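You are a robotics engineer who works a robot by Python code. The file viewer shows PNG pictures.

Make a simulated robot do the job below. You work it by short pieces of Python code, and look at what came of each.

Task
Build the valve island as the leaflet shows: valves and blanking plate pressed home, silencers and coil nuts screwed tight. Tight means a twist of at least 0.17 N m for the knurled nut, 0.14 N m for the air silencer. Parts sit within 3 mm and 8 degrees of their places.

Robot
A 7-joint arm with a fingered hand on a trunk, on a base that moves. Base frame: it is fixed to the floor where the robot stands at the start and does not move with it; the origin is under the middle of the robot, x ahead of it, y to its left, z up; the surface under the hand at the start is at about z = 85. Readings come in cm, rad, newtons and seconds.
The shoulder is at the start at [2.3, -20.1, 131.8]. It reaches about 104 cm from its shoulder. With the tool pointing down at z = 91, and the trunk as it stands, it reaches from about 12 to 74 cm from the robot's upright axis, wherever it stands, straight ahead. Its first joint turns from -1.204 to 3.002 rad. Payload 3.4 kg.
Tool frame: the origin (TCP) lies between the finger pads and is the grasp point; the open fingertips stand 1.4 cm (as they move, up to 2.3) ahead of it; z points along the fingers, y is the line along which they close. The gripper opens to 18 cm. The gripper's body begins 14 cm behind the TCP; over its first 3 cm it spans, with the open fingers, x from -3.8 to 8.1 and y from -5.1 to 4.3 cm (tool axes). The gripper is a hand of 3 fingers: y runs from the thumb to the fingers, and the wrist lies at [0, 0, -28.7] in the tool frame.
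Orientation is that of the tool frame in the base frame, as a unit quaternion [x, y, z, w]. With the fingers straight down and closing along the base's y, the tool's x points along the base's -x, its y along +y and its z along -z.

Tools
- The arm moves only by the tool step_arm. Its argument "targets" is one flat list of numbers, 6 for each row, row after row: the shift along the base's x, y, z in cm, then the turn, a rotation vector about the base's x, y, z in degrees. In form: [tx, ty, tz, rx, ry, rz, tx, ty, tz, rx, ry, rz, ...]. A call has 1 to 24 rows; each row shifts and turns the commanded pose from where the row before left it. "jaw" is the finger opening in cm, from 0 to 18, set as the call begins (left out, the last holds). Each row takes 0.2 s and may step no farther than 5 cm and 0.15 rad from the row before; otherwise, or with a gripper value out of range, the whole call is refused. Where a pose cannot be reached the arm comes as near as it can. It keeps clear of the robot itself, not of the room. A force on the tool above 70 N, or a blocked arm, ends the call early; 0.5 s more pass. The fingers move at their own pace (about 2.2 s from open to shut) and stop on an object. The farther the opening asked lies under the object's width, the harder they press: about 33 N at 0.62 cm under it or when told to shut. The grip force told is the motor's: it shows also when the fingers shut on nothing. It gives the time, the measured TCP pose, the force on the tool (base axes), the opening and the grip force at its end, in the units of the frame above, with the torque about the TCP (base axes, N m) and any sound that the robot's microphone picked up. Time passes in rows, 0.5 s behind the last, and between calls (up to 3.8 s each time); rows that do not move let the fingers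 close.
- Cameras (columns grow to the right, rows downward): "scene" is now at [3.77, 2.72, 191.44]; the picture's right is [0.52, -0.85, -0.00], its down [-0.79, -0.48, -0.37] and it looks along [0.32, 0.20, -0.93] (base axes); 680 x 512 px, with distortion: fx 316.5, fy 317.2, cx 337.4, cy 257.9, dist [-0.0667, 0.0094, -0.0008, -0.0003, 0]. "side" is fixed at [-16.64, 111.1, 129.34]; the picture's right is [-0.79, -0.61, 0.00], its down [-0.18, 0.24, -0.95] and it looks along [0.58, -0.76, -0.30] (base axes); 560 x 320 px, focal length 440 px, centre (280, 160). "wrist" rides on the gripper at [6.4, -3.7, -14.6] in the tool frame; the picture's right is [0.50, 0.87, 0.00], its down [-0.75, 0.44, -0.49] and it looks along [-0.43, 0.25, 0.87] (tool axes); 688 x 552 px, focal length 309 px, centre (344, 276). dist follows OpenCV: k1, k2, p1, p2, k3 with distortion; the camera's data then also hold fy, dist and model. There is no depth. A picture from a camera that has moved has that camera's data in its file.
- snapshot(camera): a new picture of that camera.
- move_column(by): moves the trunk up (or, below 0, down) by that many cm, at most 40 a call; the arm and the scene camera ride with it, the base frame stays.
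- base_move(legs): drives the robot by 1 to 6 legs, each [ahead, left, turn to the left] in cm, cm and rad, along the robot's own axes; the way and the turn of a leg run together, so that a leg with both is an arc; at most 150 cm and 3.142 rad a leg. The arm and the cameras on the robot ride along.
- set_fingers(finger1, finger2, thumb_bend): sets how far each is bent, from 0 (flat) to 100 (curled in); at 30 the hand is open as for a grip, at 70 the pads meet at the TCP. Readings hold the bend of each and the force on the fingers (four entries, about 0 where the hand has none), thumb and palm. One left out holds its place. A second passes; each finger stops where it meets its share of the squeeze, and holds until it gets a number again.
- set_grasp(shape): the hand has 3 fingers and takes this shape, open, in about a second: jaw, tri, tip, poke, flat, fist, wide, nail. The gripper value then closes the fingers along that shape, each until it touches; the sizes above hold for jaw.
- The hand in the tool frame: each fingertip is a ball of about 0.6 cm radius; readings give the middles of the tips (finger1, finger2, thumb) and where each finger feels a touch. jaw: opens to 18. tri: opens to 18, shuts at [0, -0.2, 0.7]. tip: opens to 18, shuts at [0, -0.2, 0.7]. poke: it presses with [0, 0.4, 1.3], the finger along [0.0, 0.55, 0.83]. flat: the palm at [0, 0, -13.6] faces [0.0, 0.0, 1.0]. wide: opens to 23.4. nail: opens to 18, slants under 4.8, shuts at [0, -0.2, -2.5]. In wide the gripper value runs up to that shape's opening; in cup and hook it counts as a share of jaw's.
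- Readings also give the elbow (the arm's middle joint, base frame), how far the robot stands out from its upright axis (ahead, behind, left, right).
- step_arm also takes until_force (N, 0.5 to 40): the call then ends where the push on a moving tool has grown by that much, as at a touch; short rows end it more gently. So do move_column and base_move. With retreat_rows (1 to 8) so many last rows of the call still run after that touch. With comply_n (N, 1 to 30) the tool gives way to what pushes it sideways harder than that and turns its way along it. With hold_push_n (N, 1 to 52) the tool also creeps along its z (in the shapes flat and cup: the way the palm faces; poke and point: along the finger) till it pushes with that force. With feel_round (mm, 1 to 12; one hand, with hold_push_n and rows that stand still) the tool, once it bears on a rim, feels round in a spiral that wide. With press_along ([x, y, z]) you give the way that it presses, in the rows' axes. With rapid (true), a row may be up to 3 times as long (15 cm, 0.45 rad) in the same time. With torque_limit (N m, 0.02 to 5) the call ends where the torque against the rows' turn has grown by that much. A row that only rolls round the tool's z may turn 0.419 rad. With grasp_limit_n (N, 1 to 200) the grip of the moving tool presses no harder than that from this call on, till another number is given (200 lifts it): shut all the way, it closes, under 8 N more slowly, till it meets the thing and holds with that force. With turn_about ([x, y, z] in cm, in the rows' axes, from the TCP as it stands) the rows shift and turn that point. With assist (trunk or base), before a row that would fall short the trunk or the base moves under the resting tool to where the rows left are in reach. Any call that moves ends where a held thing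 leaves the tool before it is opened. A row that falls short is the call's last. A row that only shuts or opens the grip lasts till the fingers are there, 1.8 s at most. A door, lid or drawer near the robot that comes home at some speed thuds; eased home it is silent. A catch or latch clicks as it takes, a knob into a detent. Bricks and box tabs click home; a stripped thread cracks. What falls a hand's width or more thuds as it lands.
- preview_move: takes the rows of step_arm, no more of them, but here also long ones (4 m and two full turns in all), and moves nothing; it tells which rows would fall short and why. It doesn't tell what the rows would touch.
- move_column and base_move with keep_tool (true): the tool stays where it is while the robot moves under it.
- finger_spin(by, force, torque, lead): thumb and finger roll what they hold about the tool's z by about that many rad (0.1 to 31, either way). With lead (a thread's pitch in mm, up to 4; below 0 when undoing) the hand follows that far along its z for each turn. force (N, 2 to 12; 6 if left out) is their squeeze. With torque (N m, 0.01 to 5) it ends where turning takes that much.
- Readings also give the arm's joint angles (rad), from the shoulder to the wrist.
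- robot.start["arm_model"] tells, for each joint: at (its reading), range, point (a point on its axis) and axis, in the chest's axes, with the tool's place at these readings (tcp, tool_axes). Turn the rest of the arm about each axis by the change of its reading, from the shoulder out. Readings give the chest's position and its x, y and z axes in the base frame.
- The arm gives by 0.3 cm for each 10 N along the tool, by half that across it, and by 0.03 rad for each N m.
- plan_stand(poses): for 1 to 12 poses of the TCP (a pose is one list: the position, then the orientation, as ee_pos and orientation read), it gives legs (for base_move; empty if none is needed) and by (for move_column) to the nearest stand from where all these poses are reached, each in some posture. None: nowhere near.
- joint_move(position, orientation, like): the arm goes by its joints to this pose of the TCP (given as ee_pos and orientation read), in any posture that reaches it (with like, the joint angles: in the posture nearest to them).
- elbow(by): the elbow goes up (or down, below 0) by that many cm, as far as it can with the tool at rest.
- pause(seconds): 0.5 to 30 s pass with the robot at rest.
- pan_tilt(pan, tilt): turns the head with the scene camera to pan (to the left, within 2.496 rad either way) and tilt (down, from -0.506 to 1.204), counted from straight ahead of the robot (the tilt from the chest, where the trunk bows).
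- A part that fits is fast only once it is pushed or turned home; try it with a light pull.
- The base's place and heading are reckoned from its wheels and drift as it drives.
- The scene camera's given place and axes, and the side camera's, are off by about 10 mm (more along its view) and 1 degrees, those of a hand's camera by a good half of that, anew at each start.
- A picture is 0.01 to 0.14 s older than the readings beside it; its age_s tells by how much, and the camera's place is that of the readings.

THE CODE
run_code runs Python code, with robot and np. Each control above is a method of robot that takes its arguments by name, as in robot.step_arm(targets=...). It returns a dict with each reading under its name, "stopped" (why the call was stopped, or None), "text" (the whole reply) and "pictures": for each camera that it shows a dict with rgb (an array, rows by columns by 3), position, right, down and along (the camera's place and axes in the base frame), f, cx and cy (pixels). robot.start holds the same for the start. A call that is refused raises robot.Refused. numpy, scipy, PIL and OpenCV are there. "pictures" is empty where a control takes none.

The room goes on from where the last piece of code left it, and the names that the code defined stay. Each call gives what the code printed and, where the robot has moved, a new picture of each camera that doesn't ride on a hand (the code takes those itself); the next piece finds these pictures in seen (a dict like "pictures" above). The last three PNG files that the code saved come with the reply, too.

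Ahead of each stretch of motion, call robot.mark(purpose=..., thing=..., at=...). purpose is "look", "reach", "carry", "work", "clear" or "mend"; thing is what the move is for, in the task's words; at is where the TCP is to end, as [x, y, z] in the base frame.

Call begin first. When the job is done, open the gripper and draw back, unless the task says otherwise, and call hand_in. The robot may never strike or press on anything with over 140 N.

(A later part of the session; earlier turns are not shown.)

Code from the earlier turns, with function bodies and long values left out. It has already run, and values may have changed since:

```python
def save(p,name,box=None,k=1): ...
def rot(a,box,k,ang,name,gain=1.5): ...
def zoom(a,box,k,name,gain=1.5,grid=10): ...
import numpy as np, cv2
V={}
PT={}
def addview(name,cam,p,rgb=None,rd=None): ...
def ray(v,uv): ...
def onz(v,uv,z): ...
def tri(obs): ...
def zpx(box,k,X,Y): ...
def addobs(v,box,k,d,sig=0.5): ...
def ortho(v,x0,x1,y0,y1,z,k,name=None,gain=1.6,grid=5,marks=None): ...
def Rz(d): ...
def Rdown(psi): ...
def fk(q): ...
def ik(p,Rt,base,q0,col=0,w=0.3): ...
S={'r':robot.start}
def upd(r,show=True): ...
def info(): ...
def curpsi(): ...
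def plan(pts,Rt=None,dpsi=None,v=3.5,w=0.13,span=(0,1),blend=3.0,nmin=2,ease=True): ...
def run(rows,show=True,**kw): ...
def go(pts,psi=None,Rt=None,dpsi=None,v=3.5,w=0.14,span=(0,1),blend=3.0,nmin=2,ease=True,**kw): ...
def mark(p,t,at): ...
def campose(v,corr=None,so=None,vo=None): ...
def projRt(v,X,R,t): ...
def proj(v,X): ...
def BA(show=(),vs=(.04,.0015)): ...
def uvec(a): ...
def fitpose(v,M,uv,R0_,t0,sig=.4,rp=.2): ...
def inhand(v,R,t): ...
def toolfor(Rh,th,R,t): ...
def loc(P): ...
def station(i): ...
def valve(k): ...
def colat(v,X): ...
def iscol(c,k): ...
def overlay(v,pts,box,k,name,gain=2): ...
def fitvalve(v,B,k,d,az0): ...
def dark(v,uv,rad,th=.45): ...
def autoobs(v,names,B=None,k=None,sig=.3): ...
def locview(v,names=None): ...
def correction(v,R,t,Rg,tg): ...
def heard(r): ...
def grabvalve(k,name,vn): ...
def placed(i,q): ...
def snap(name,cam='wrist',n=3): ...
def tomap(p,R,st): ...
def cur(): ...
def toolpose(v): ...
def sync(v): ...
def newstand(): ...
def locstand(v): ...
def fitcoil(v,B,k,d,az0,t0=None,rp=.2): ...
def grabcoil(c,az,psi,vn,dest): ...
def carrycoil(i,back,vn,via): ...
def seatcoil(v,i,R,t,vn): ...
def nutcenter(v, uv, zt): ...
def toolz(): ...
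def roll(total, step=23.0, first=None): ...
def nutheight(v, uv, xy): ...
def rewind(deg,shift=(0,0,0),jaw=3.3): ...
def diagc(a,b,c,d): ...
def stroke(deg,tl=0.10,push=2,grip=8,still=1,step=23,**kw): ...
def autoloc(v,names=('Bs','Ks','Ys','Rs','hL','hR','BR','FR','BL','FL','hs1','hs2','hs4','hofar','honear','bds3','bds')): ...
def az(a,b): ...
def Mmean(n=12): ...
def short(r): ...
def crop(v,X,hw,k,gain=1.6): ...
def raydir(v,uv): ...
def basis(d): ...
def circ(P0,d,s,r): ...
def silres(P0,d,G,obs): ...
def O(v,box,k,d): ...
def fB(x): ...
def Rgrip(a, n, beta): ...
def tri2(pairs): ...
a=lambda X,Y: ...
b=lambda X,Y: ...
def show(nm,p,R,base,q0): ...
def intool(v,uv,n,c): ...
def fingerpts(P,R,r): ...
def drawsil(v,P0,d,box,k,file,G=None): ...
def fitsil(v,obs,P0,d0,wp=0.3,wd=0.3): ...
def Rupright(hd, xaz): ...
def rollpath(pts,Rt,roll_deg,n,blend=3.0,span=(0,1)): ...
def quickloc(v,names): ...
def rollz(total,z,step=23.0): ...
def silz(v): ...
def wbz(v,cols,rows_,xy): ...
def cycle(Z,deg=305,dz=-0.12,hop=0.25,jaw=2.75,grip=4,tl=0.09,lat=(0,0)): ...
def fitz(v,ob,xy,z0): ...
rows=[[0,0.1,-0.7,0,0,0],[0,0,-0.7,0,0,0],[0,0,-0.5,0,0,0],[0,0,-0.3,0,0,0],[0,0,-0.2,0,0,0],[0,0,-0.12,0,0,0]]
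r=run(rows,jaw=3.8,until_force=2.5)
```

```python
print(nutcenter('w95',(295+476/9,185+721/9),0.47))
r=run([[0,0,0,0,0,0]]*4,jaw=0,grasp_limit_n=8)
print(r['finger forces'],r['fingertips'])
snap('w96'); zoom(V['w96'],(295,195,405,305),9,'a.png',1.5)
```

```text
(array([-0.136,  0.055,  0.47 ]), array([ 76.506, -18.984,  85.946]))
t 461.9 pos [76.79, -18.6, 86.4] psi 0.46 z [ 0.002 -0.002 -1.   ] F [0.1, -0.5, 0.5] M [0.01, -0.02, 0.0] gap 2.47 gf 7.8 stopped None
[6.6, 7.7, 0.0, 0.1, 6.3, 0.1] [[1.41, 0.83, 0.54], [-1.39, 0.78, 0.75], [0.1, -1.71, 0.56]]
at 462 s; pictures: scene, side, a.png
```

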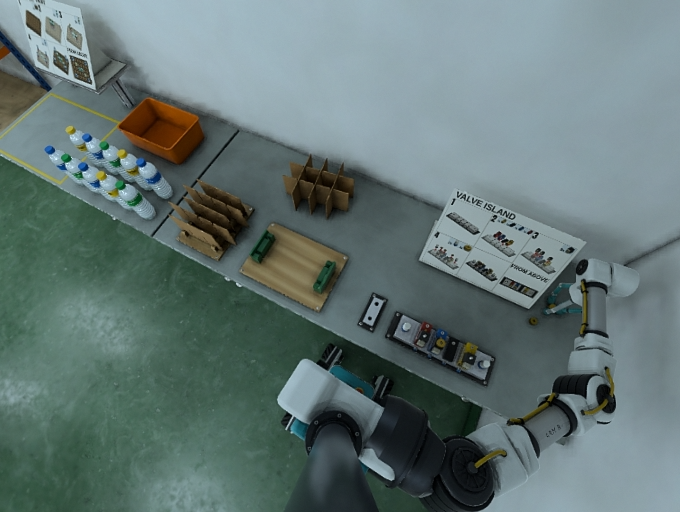

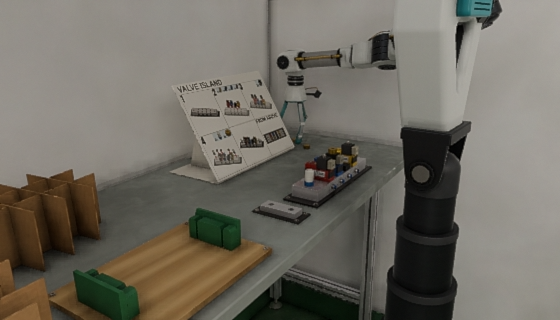

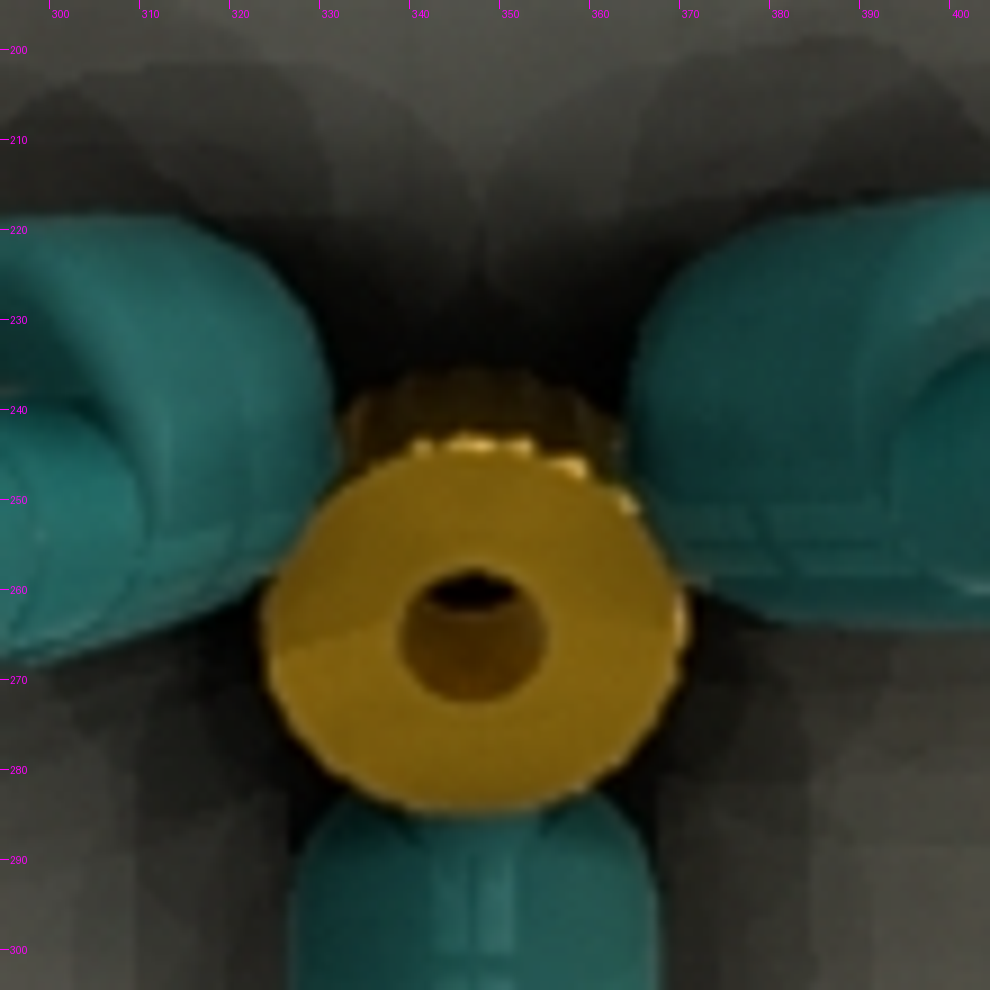

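```python
print(nutcenter('w96',(295+473/9,195+636/9),0.44))
p,R=cur(); print(p)
pts=[[p[0],p[1],p[2]+3],[71,-18,96],[64,-11,100.3],[54.4,2.4,100.3]]
rows=plan(pts,Rt=Rdown(132),dpsi=132-curpsi(),v=3.5,w=0.14,span=(0.15,1))
print(len(rows)); print(np.round(np.array(rows),2))
print(robot.preview_move(targets=[float(x) for r_ in rows[:24] for x in r_])['text'])
```

```text
(array([-0.16 ,  0.048,  0.44 ]), array([ 76.497, -18.989,  85.921]))
[ 76.352 -19.169  86.4  ]
22
[[ 0.    0.    0.69  0.    0.    0.  ]
 [-0.11  0.02  1.55  0.    0.    0.  ]
 [-0.8   0.17  1.72  0.    0.    0.  ]
 [-1.12  0.24  1.53  0.    0.    1.28]
 [-1.19  0.26  1.47  0.01  0.01  7.72]
 [-1.22  0.36  1.42  0.01  0.01  7.72]
 [-1.27  0.71  1.23  0.    0.01  7.72]
 [-1.27  1.03  0.97  0.    0.01  7.72]
 [-1.24  1.23  0.77  0.    0.01  7.72]
 [-1.24  1.24  0.76  0.    0.01  7.72]
 [-1.24  1.24  0.75 -0.    0.01  7.72]
 [-1.23  1.33  0.59 -0.    0.01  7.72]
 [-1.19  1.45  0.34 -0.    0.01  7.72]
 [-1.14  1.53  0.1  -0.    0.01  7.72]
 [-1.11  1.55  0.   -0.01  0.01  7.72]
 [-1.11  1.55  0.   -0.01  0.01  7.72]
 [-1.11  1.55  0.   -0.01  0.01  7.72]
 [-1.11  1.55  0.   -0.01  0.    7.72]
 [-1.11  1.55  0.   -0.01  0.    7.72]
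 [-1.11  1.55  0.   -0.01  0.    7.72]
 [-0.73  1.01  0.   -0.01  0.    5.05]
 [-0.3   0.42  0.   -0.    0.    2.08]]
every row is in reach
fingertips at the last pose, as now bent (base frame): [[55.2, 1.4, 99.6], [53.4, 3.4, 99.5], [56.1, 4.1, 99.6]]
at 462 s; pictures: scene, side
```

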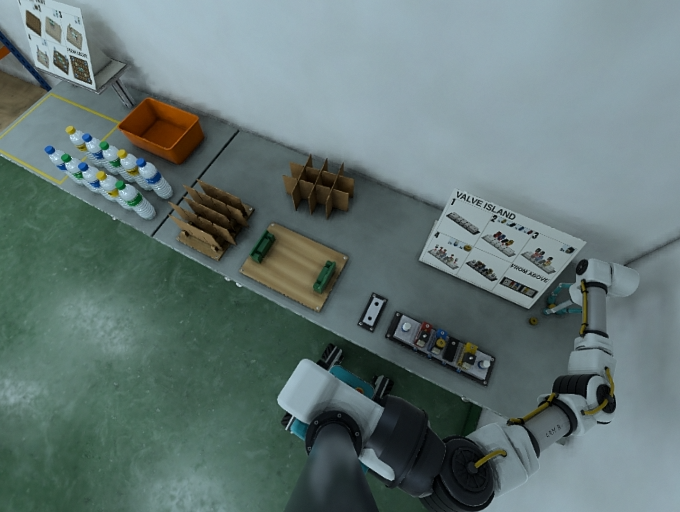

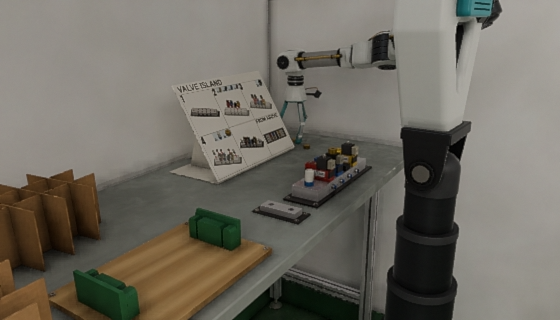

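```python
mark('carry','knurled nut',[42.57,2.36,96.4])
r=run(rows)
print(r['finger forces'],r['joint angles'])
if not r['stopped']:
    r=robot.base_move(legs=[[-11.8,0,0]]); upd(r)
    print(r['robot x, y, heading'],r['joint angles'],r['finger forces'])
    newstand()
    snap('w97'); save(V['w97'],'a.png',k=2)
```

```text
t 466.8 pos [54.95, 3.0, 100.34] psi 132.10 z [-0.002  0.001 -1.   ] F [-0.2, -0.3, -0.3] M [-0.01, 0.0, 0.04] gap 2.4 gf 7.8 stopped None
[6.3, 6.5, 0.1, 0.0, 6.3, 0.0] [1.164, 1.11, -1.182, 2.271, 1.438, -1.7, -2.749]
t 468.5 pos [43.27, 2.81, 100.32] psi 132.35 z [-0.003  0.003 -1.   ] F [0.3, 0.2, -0.8] M [-0.02, -0.01, -0.05] gap 2.4 gf 8.6 stopped None
[-2.69, 28.56, 0.014] [1.164, 1.11, -1.182, 2.269, 1.44, -1.698, -2.751] [6.4, 6.3, 0.1, 0.1, 6.0, 0.0]
at 469 s; pictures: scene, side, a.png
```

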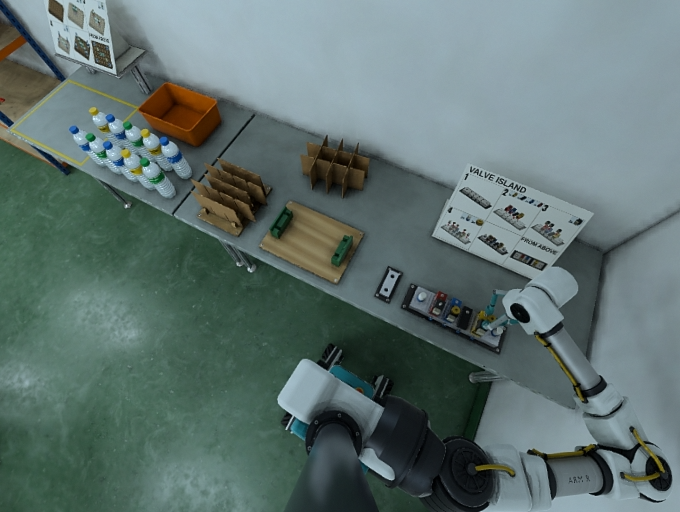

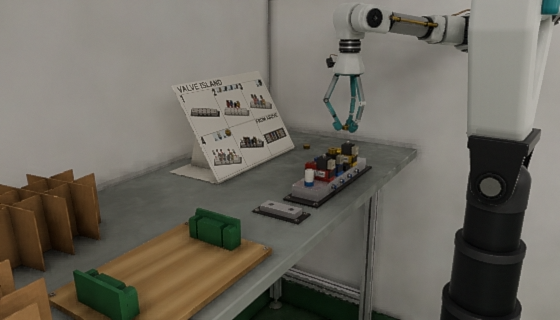

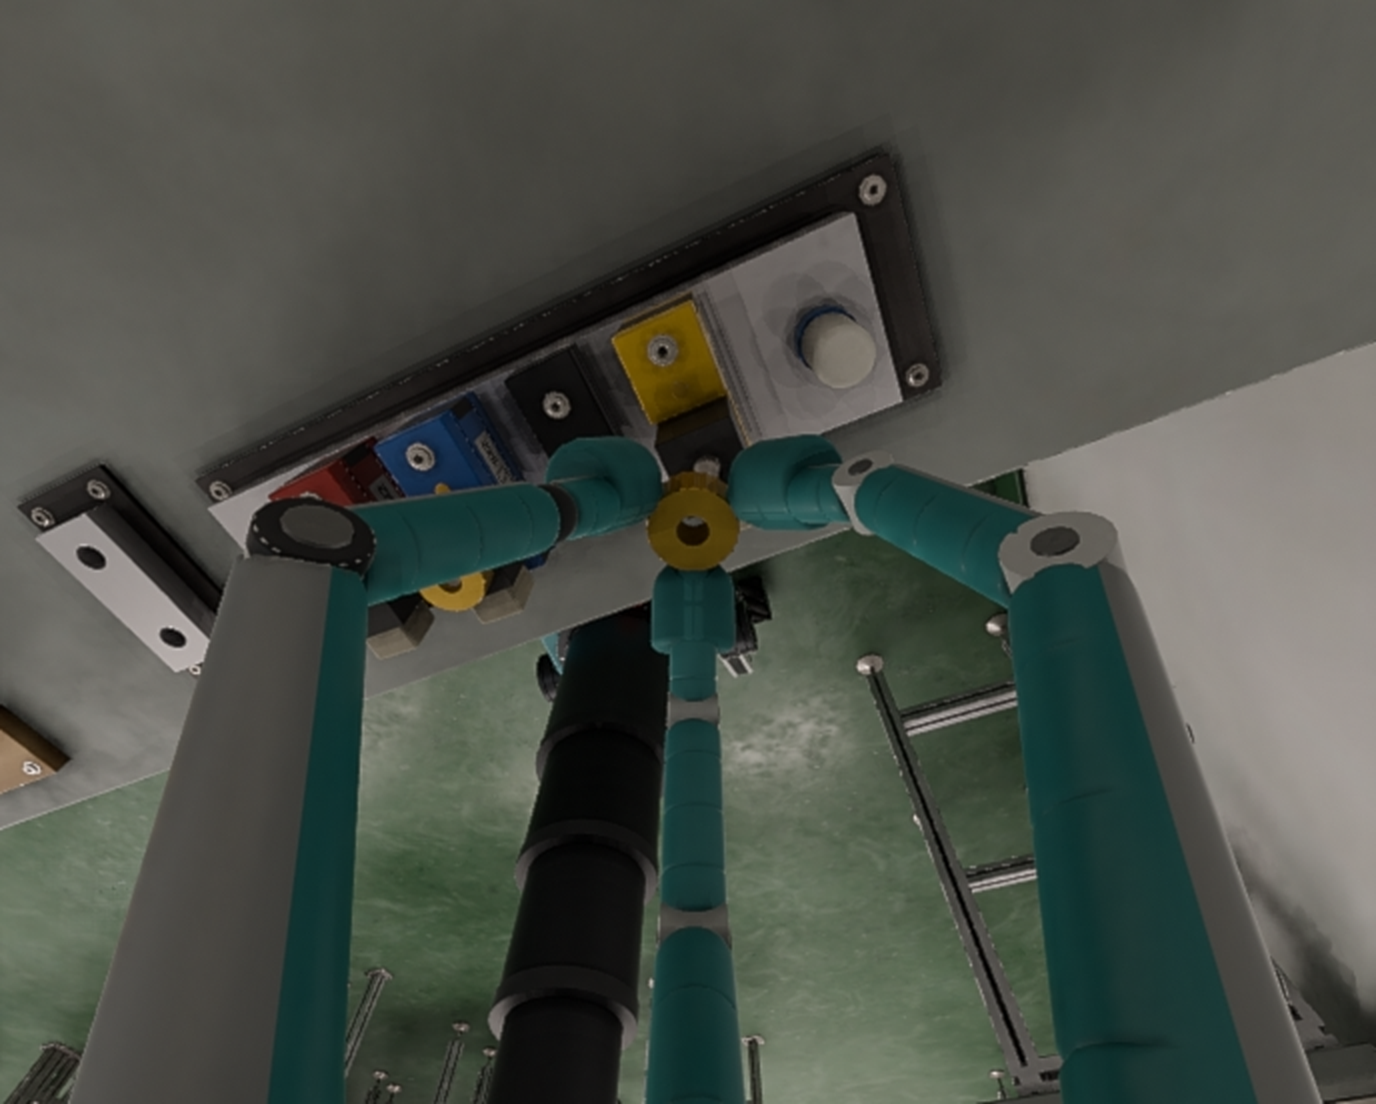

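```python
print(S['r']['elbow'],S['r']['stands out'])
autoobs('w97',{'Ys':(662,351),'Ks':(556,405),'Bs':(420,457),'BR':(873,189),'FR':(917,375),'BL':(219,490),'hs1':(98,489),'hs2':(42,517)})
print(locstand('w97'))
print(sync('w97'))
print(toolpose('w97'))
zoom(V['w97'],(295,195,405,305),9,'a.png',1.8)
print(proj(V['w97'],PT['Yst']))
```

```text
[18.79, -24.21, 125.49] [55.1, 28.2, 26.4, 61.4]
[('Ys', [0.2, 0.5]), ('Ks', [-0.2, 1.2]), ('Bs', [-0.8, 1.3]), ('BR', [0.3, 0.5]), ('FR', [0.8, 0.7]), ('BL', [-0.3, 1.5]), ('hs1', [-1.5, 1.3]), ('hs2', [-1.2, 1.0])]
stand off [-0.029 -0.399 -0.009] view [ 0.003 -0.001  0.019  0.    -0.    -0.   ] [('Ys', 0.2), ('Ks', 0.4), ('Bs', 0.2), ('BR', 0.1), ('FR', 0.1), ('BL', 0.6), ('hs1', 0.2), ('hs2', 0.3)]
None
None
(array([ 43.209,   2.501, 100.246]), array([[ 0.665, -0.746, -0.002],
       [-0.746, -0.665,  0.   ],
       [-0.002,  0.002, -1.   ]]))
[353.001 239.761]
at 469 s; pictures: a.png
```

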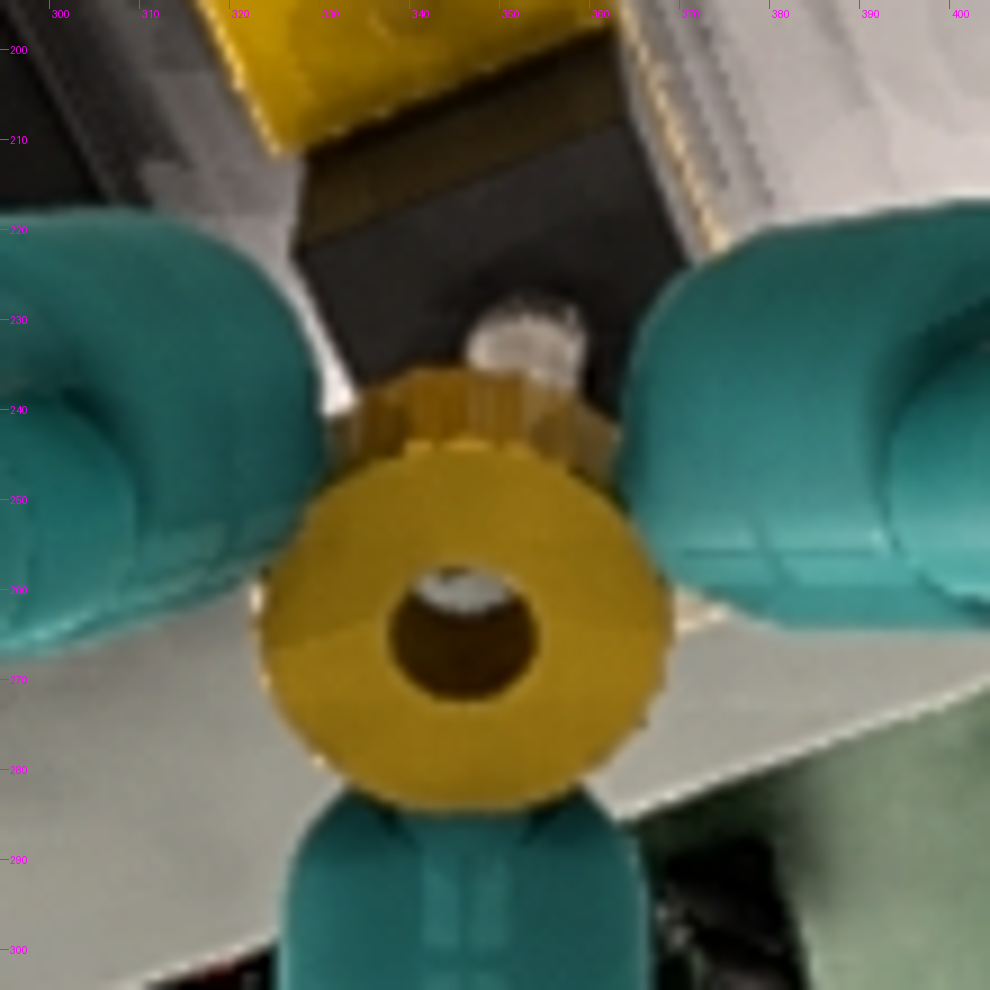

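```python
nt,nm_=nutcenter('w97',(295+464/9,195+635/9),0.44); print(nt,nm_)
stem=np.array([42.555,2.362])
d=stem-nm_[:2]; print(d)
p,R=cur()
rows=plan([[p[0]+d[0],p[1]+d[1],p[2]-1.2],[p[0]+d[0],p[1]+d[1],97.6]],v=1.0,blend=0.6)
print(np.round(rows,2))
r=run(rows)
snap('w98'); save(V['w98'],'a.png',k=2); zoom(V['w98'],(295,195,405,305),9,'b.png',1.8)
```

```text
[-0.182 -0.     0.44 ] [43.087  2.637 99.806]
[-0.532 -0.275]
[[-0.13 -0.07 -0.29  0.    0.    0.  ]
 [-0.27 -0.14 -0.66  0.    0.    0.  ]
 [-0.13 -0.07 -0.87  0.    0.    0.  ]
 [ 0.    0.   -0.58  0.    0.    0.  ]
 [ 0.    0.   -0.24  0.    0.    0.  ]]
t 470.7 pos [42.7, 2.64, 97.57] psi 132.35 z [-0.003  0.003 -1.   ] F [0.6, 0.7, -1.3] M [0.03, 0.01, 0.02] gap 2.48 gf 8.1 stopped None
at 471 s; pictures: scene, side, a.png, b.png
```

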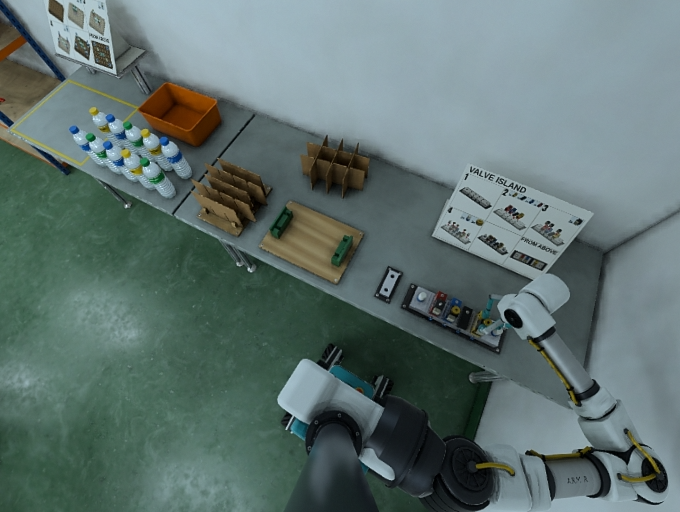

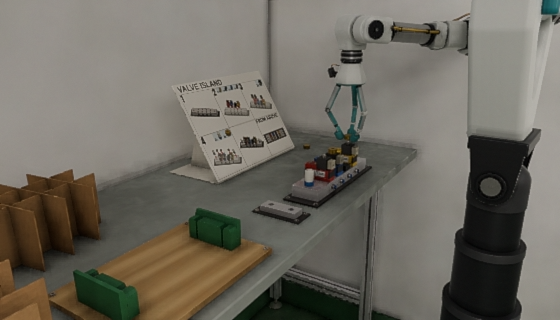

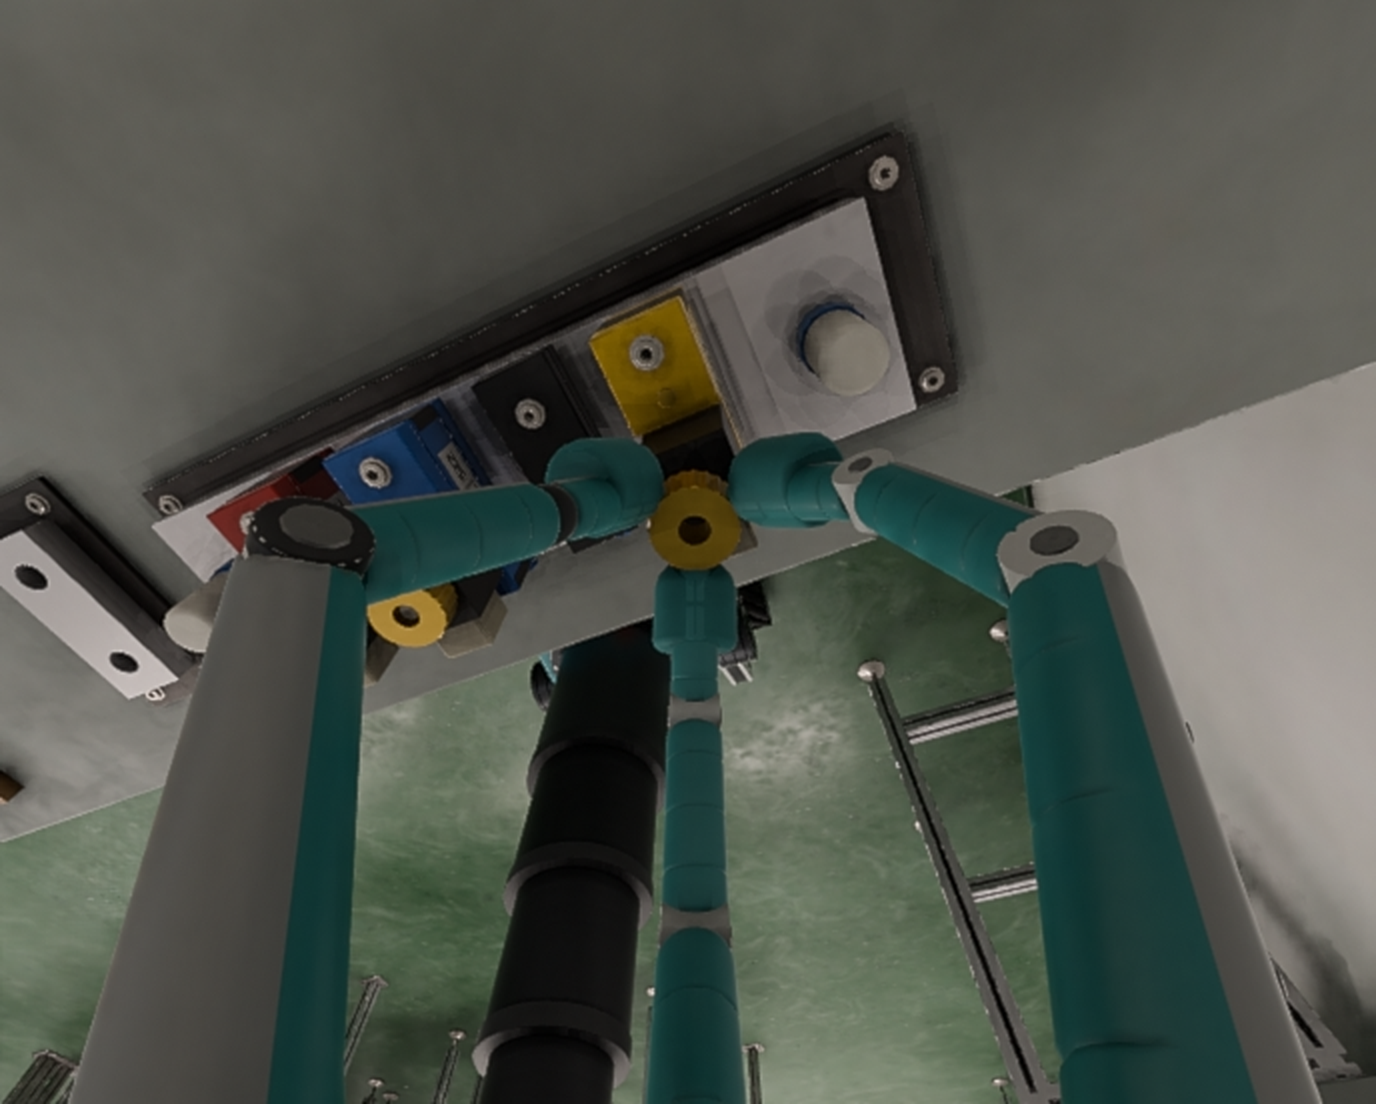

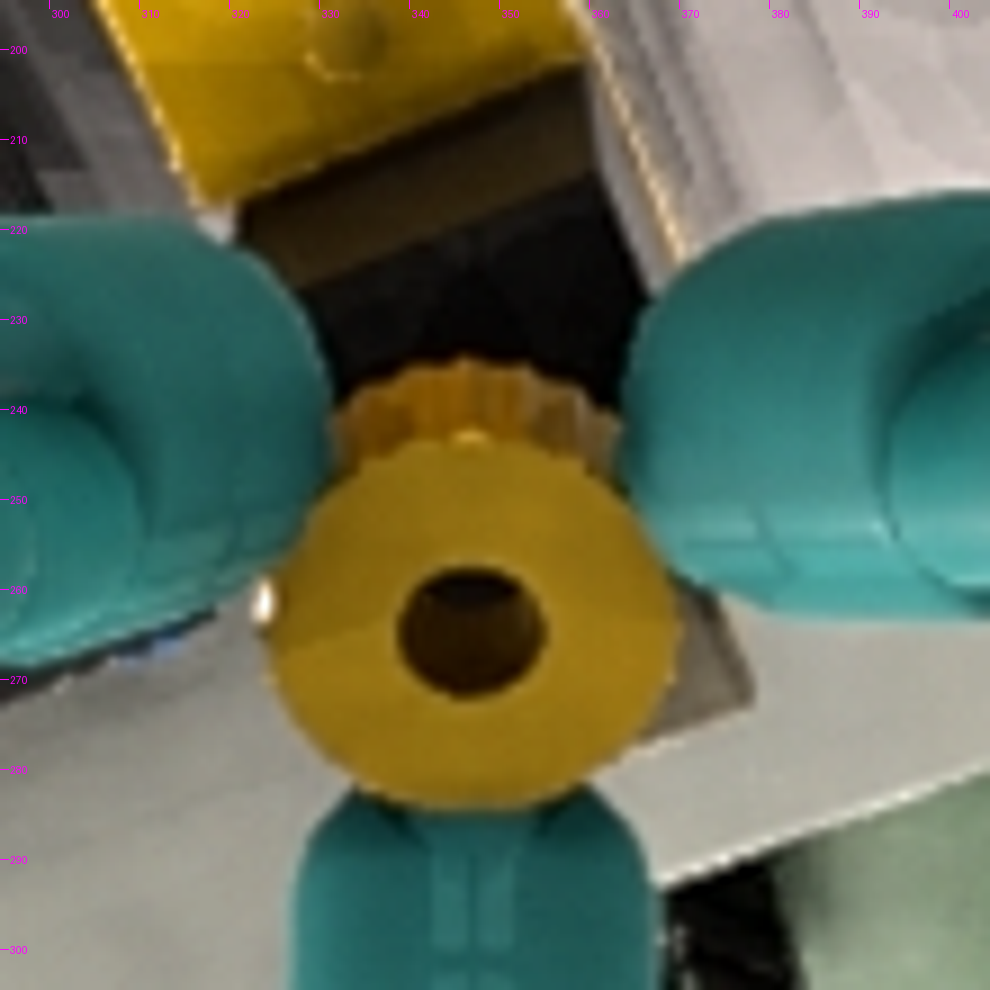

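```python
autoobs('w98',{'Ys':(646,353),'Ks':(529,413),'Bs':(374,472),'BR':(884,173),'FR':(931,379),'hs1':(37,503)})
locview('w98'); sync('w98'); print(toolpose('w98'))
nt,nm_=nutcenter('w98',(295+471/9,195+632/9),0.44); print(nt,nm_, stem-nm_[:2])
```

```text
[('Ys', [0.1, 0.7]), ('Ks', [-0.1, 1.9]), ('Bs', [-0.8, 1.8]), ('BR', [0.5, 0.3]), ('FR', [1.1, 1.1]), ('hs1', [-1.5, 1.5])]
view off [-0.079  0.035 -0.05   0.002 -0.001 -0.001] [('Ys', 0.4), ('Ks', 0.6), ('Bs', 0.2), ('BR', 0.2), ('FR', 0.2), ('hs1', 0.1)]
(array([42.655,  2.3  , 97.513]), array([[ 0.666, -0.746, -0.002],
       [-0.746, -0.666,  0.001],
       [-0.001,  0.001, -1.   ]]))
[-0.143  0.026  0.44 ] [42.54   2.39  97.073] [ 0.015 -0.028]
at 471 s; pictures: none, as the robot has not moved
```

```python
rows=[[0.01,-0.02,-0.4,0,0,0],[0,0,-0.3,0,0,0],[0,0,-0.2,0,0,0],[0,0,-0.12,0,0,0],[0,0,-0.1,0,0,0],[0,0,-0.1,0,0,0],[0,0,-0.1,0,0,0]]
r=run(rows,until_force=2.5); print(heard(r),r['finger forces'])
snap('w99'); save(V['w99'],'a.png',k=2); zoom(V['w99'],(295,195,405,305),9,'b.png',1.8)
```

```text
t 472.8 pos [42.72, 2.7, 96.52] psi 132.35 z [-0.003  0.003 -1.   ] F [-0.9, 0.6, 1.0] M [0.02, 0.0, 0.01] gap 2.5 gf 7.4 stopped stopped in row 7: the force on the tool changed by as much as was asked; the commanded pose now lies on the row's line, as far along as the tool got
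[] [6.2, 7.3, 0.1, 0.1, 6.6, 0.0]
at 473 s; pictures: scene, side, a.png, b.png
```

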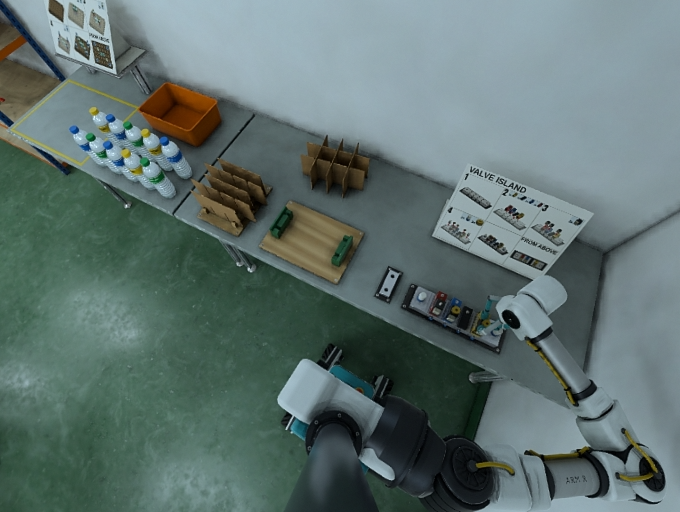

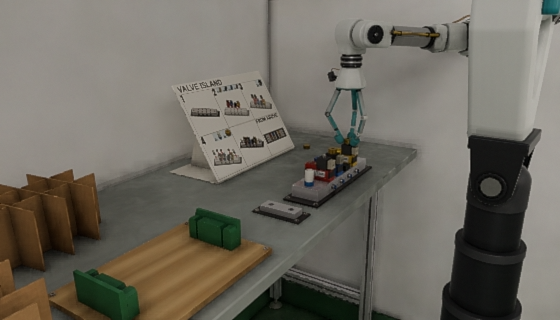

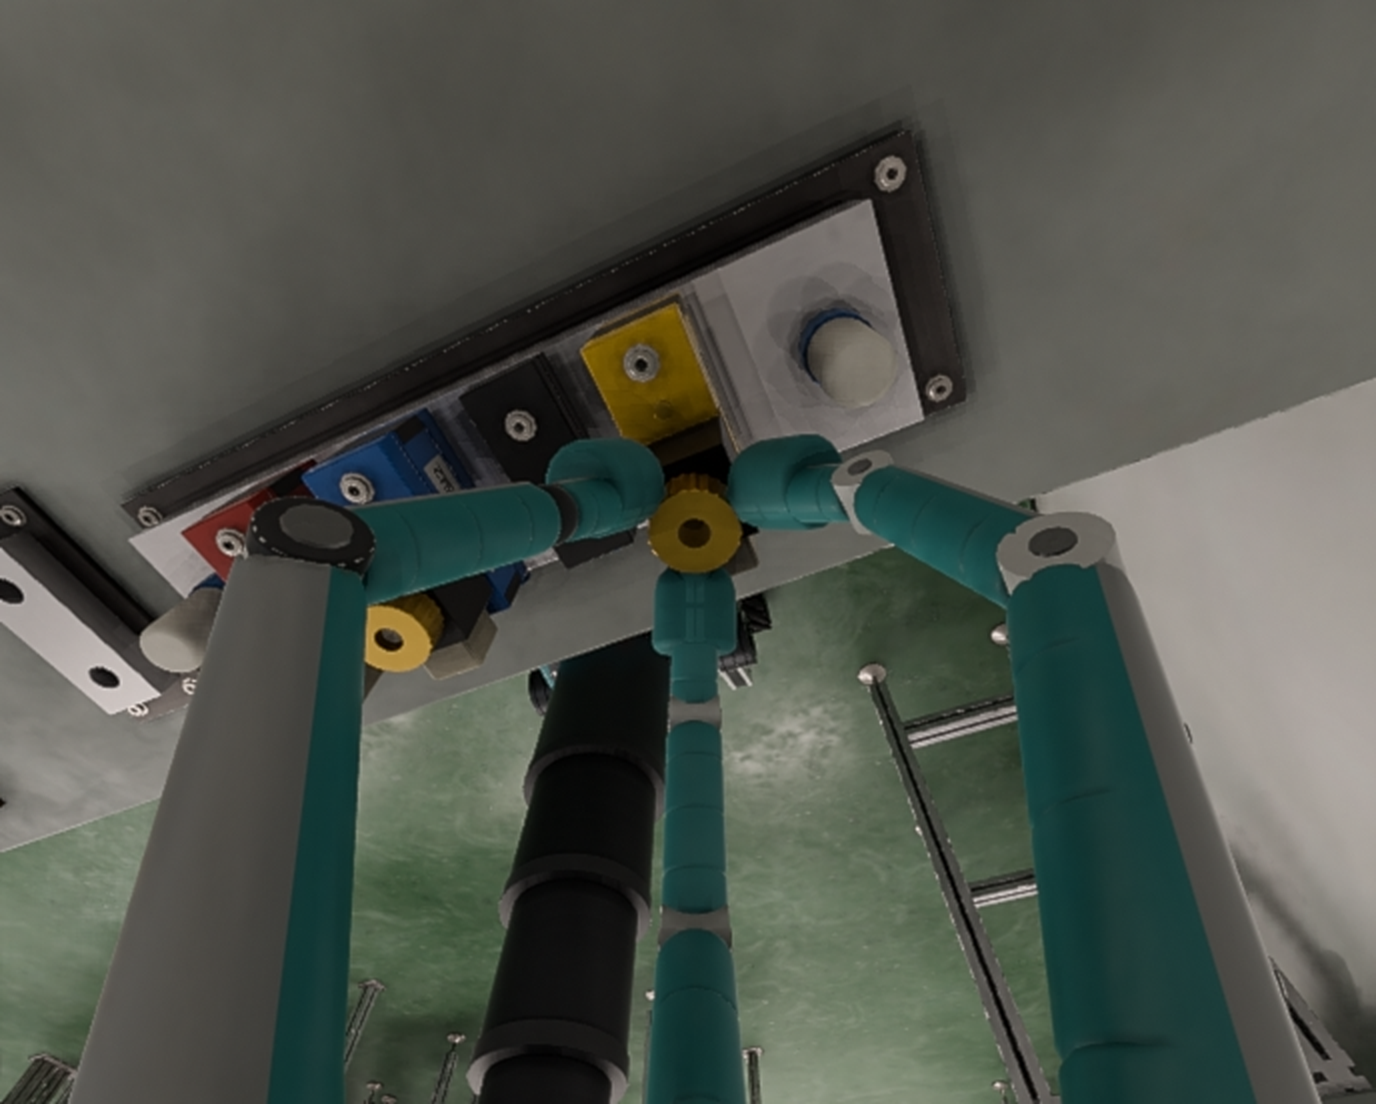

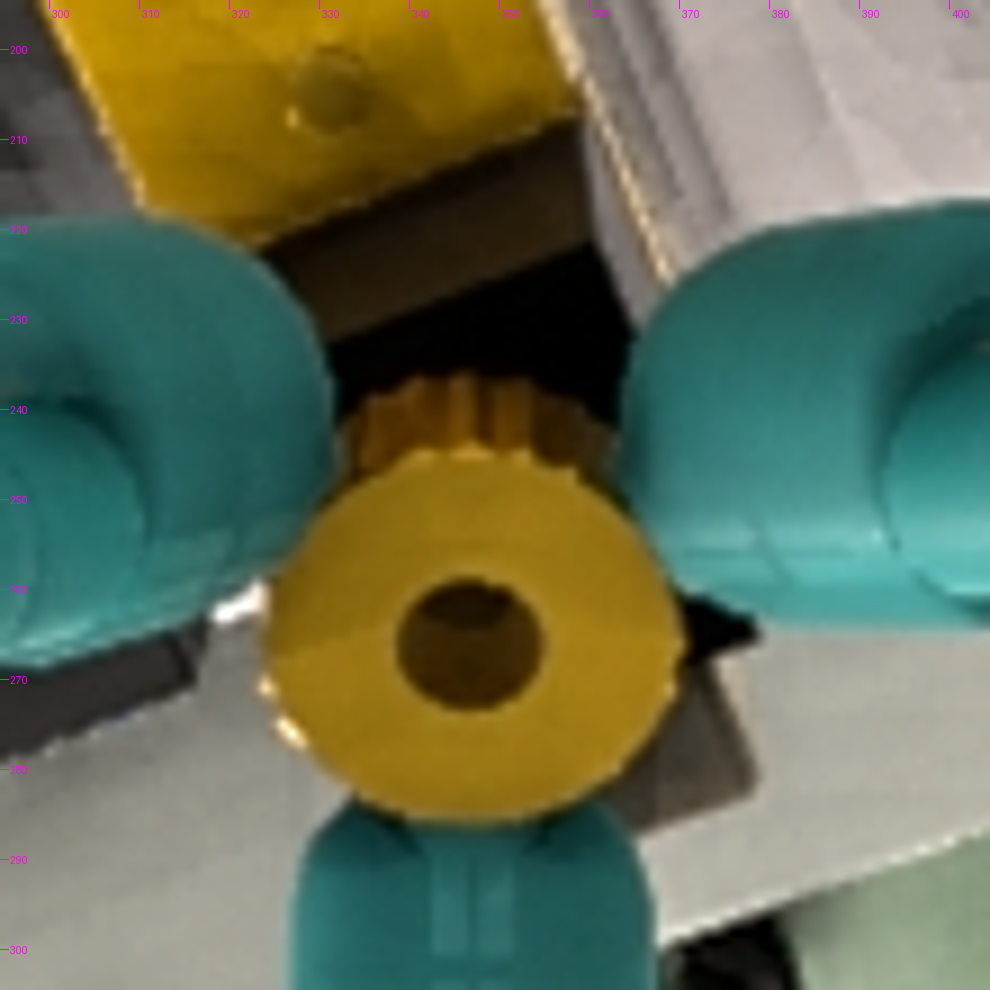

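```python
autoobs('w99',{'Ys':(641,363),'Ks':(520,425),'Bs':(356,488),'BR':(890,173),'FR':(938,388),'BL':(148,516)})
locview('w99'); sync('w99'); print(toolpose('w99'))
uv=(295+470/9,195+645/9)
print(nutcenter('w99',uv,0.44), nutheight('w99',uv,stem))
print(S['r']['joint angles'],S['r']['joints allow a turn about the tool\'s z of'])
print([k for k in S])
```

```text
[('Ys', [0.1, 1.2]), ('Ks', [-0.5, 1.5]), ('Bs', [-1.0, 1.6]), ('BR', [1.0, 0.5]), ('FR', [1.4, 0.9]), ('BL', [-0.4, 1.7])]
view off [-0.171  0.126 -0.017  0.    -0.002 -0.002] [('Ys', 0.3), ('Ks', 0.5), ('Bs', 0.2), ('BR', 0.3), ('FR', 0.1), ('BL', 0.2)]
(array([42.686,  2.221, 96.349]), array([[ 0.665, -0.747, -0.001],
       [-0.747, -0.665,  0.   ],
       [-0.001,  0.   , -1.   ]]))
(array([-0.221,  0.064,  0.44 ]), array([42.491,  2.344, 95.909])) (array([42.544,  2.327, 96.016]), np.float64(0.03697343073713523))
[1.093, 1.121, -1.22, 2.264, 1.353, -1.634, -2.765] [5.76, -0.175]
['r']
at 473 s; pictures: none, as the robot has not moved
```

```python
mark('work','knurled nut',[42.56,2.36,96.1])
r=run(roll(315),hold_push_n=2,torque_limit=0.10,turn_about=[-0.12,0.13,0]); print(heard(r),r['finger forces'],r['joint angles'])
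snap('w100'); save(V['w100'],'a.png',k=2); zoom(V['w100'],(295,195,405,305),9,'b.png',1.8)
```

```text
t 476.7 pos [42.8, 2.6, 96.42] psi 177.25 z [-0.002 -0.004 -1.   ] F [-0.8, -2.0, 1.6] M [-0.01, 0.04, 0.02] gap 2.41 gf 8.2 stopped None
[] [6.4, 7.1, 0.0, 0.0, 6.2, 0.1] [0.78, 1.012, -0.848, 2.262, 1.264, -1.826, 2.691]
at 477 s; pictures: scene, side, a.png, b.png
```

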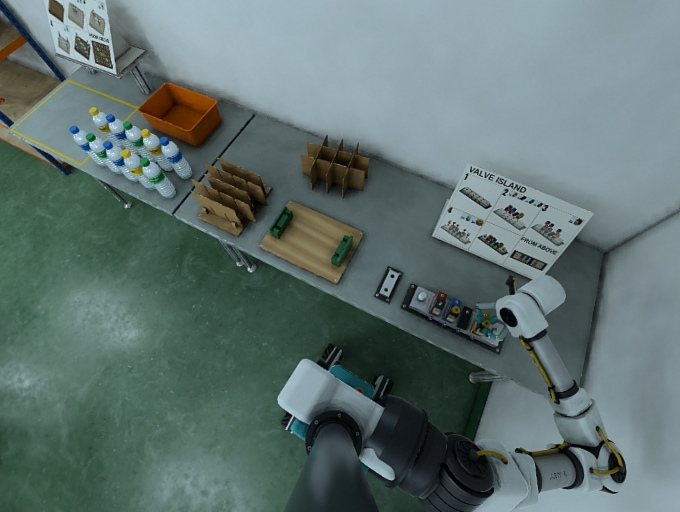

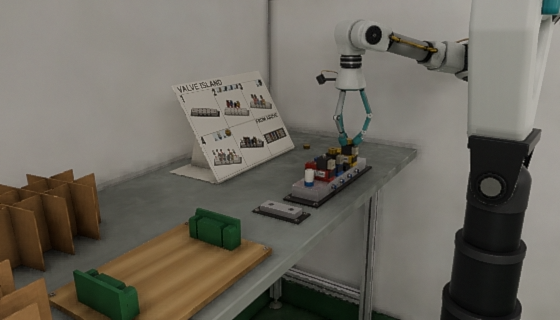

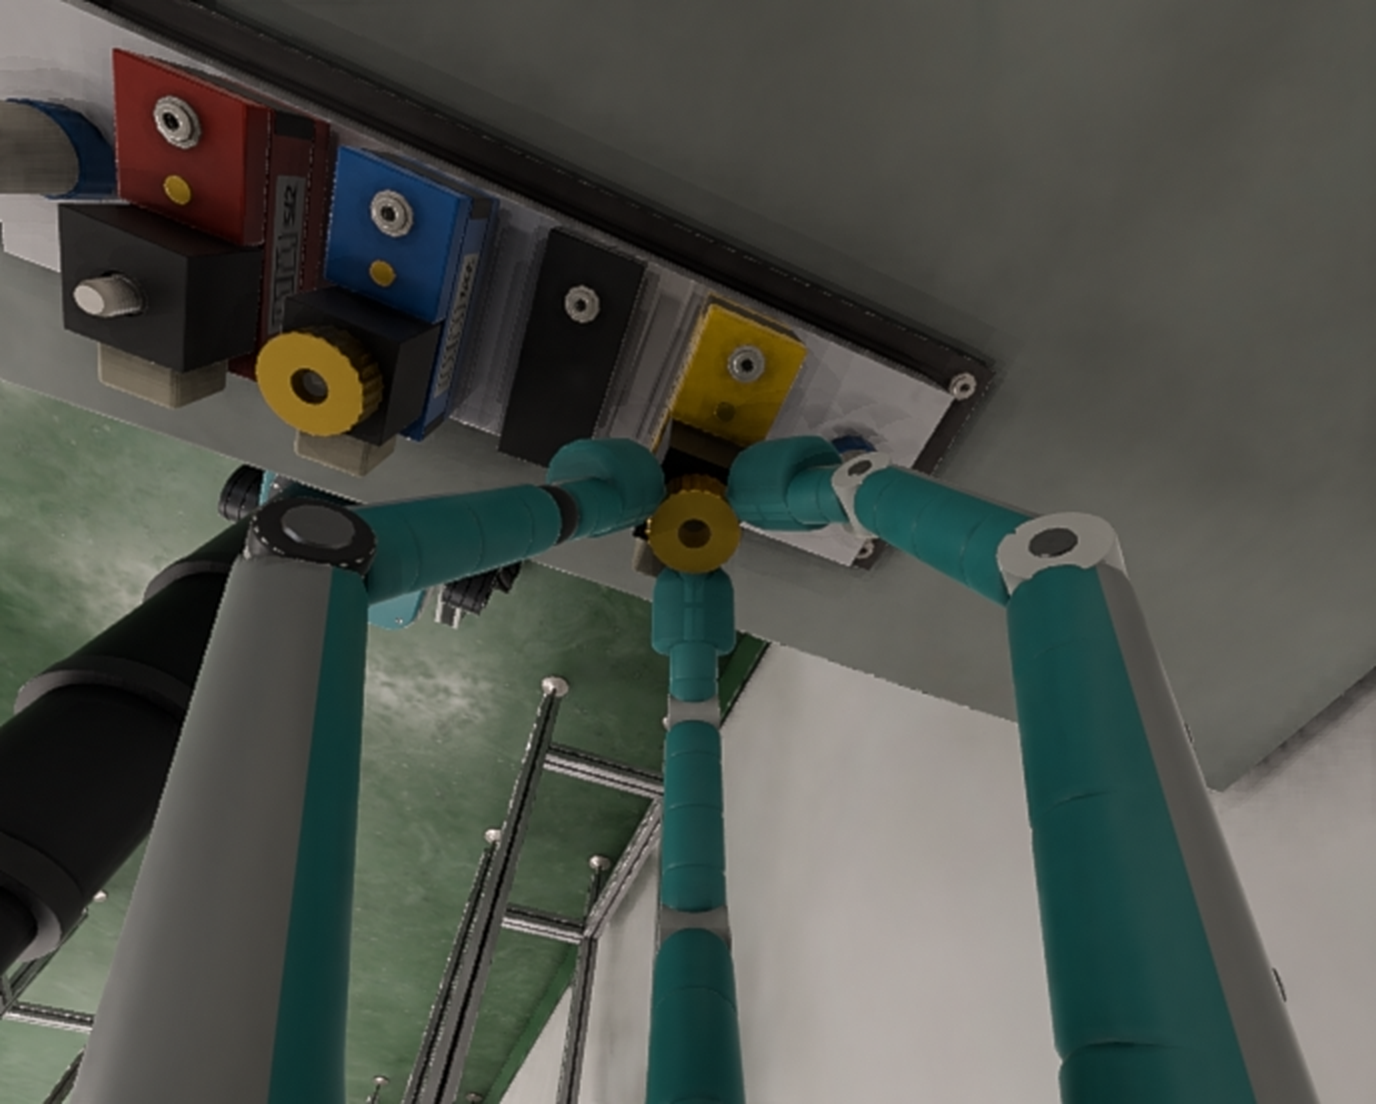

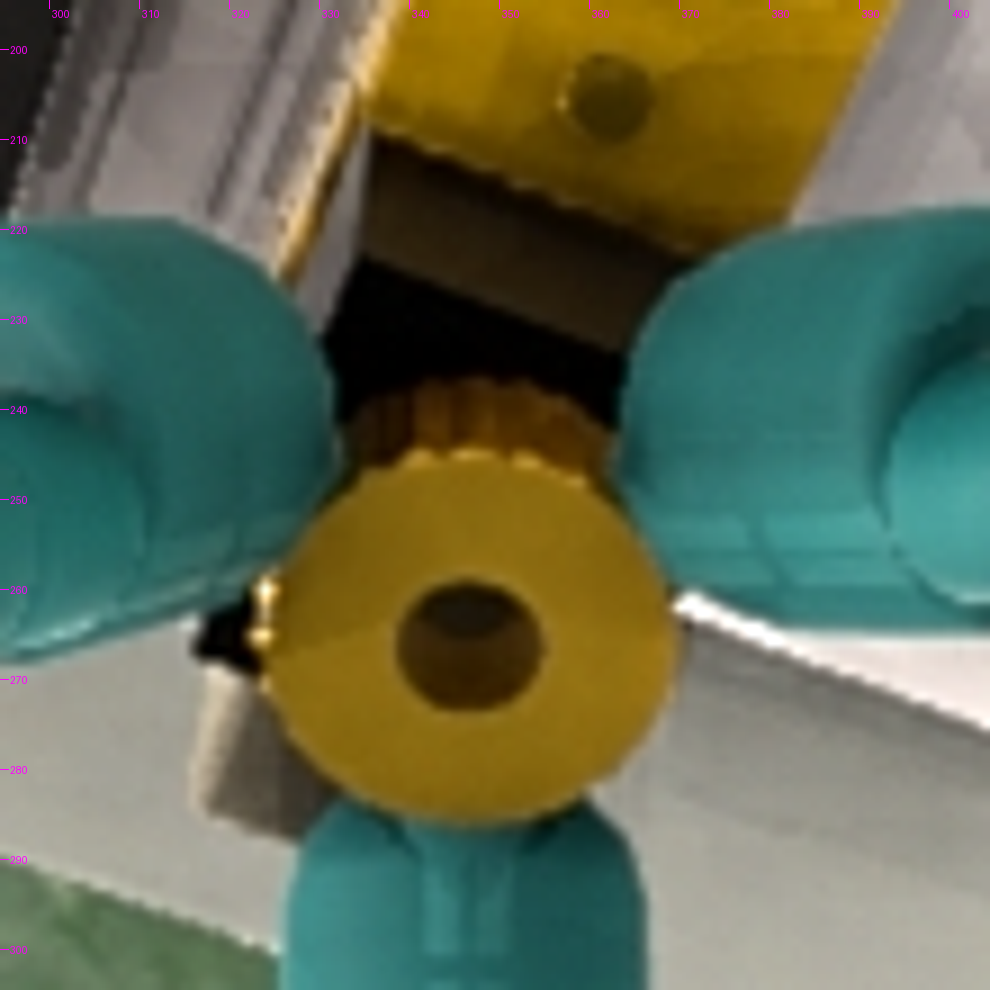

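```python
autoobs('w100',{'Ys':(746,364),'Ks':(582,303),'Bs':(391,213),'Rs':(176,122),'BR':(962,386)})
locview('w100'); sync('w100'); print(toolpose('w100'))
uv=(295+469/9,195+646/9)
print(nutcenter('w100',uv,0.35), nutheight('w100',uv,stem))
print(onz(V['w100'],(89/2,296/2),95.19), nutheight('w100',(309/2,384/2),(41.71,12.33)))
a=onz(V['w100'],(295+362/9,195+256/9),94.38); b=onz(V['w100'],(295+620/9,195+355/9),94.38); print(a,b,az(a,b)+90)
```

```text
[('Ys', [0.5, 0.8]), ('Ks', [-0.6, 1.3]), ('Bs', [-1.4, 0.5]), ('Rs', [-2.7, -0.3]), ('BR', [1.4, 0.9])]
view off [ 0.031  0.004  0.011  0.002 -0.001  0.001] [('Ys', 0.5), ('Ks', 0.4), ('Bs', 0.9), ('Rs', 0.3), ('BR', 0.3)]
(array([42.748,  2.364, 96.258]), array([[ 0.998, -0.055,  0.001],
       [-0.055, -0.998, -0.004],
       [ 0.001,  0.004, -1.   ]]))
(array([-0.189,  0.039,  0.35 ]), array([42.558,  2.334, 95.908])) (array([42.567,  2.339, 95.929]), np.float64(0.02568775190022013))
[41.332 17.344 95.19 ] (array([41.714, 12.334, 95.459]), np.float64(0.005937270731037623))
[43.907  3.749 94.38 ] [44.059  2.063 94.38 ] 5.160530923647087
at 477 s; pictures: none, as the robot has not moved
```

```python
Z=np.array([0,0,-1.0])
r=cycle(Z,deg=315,dz=-0.05,hop=0.0,jaw=3.3,grip=6,tl=0.09,lat=(-0.17,0.0))
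if not r['stopped']:
    r=cycle(Z,deg=315,dz=-0.08,hop=0.0,jaw=3.3,grip=6,tl=0.09)
snap('w101'); save(V['w101'],'a.png',k=2); zoom(V['w101'],(295,195,405,305),9,'b.png',1.8)
```

```text
t 486.6 pos [42.51, 2.51, 96.07] psi 177.36 z [-0.002  0.    -1.   ] F [0.5, 1.6, -0.6] M [0.03, -0.05, 0.01] gap 2.04 gf 5.9 stopped None
   ff [4.7, 4.6, 0.1, 0.0, 6.5, 0.0] q7 2.693
t 497.0 pos [42.67, 2.7, 95.99] psi 177.37 z [-0.004  0.006 -1.   ] F [0.1, 1.6, 0.1] M [0.04, 0.0, 0.04] gap 2.02 gf 4.2 stopped None
   ff [4.4, 3.4, 0.1, 0.0, 4.4, 0.0] q7 2.686
at 497 s; pictures: scene, side, a.png, b.png
```

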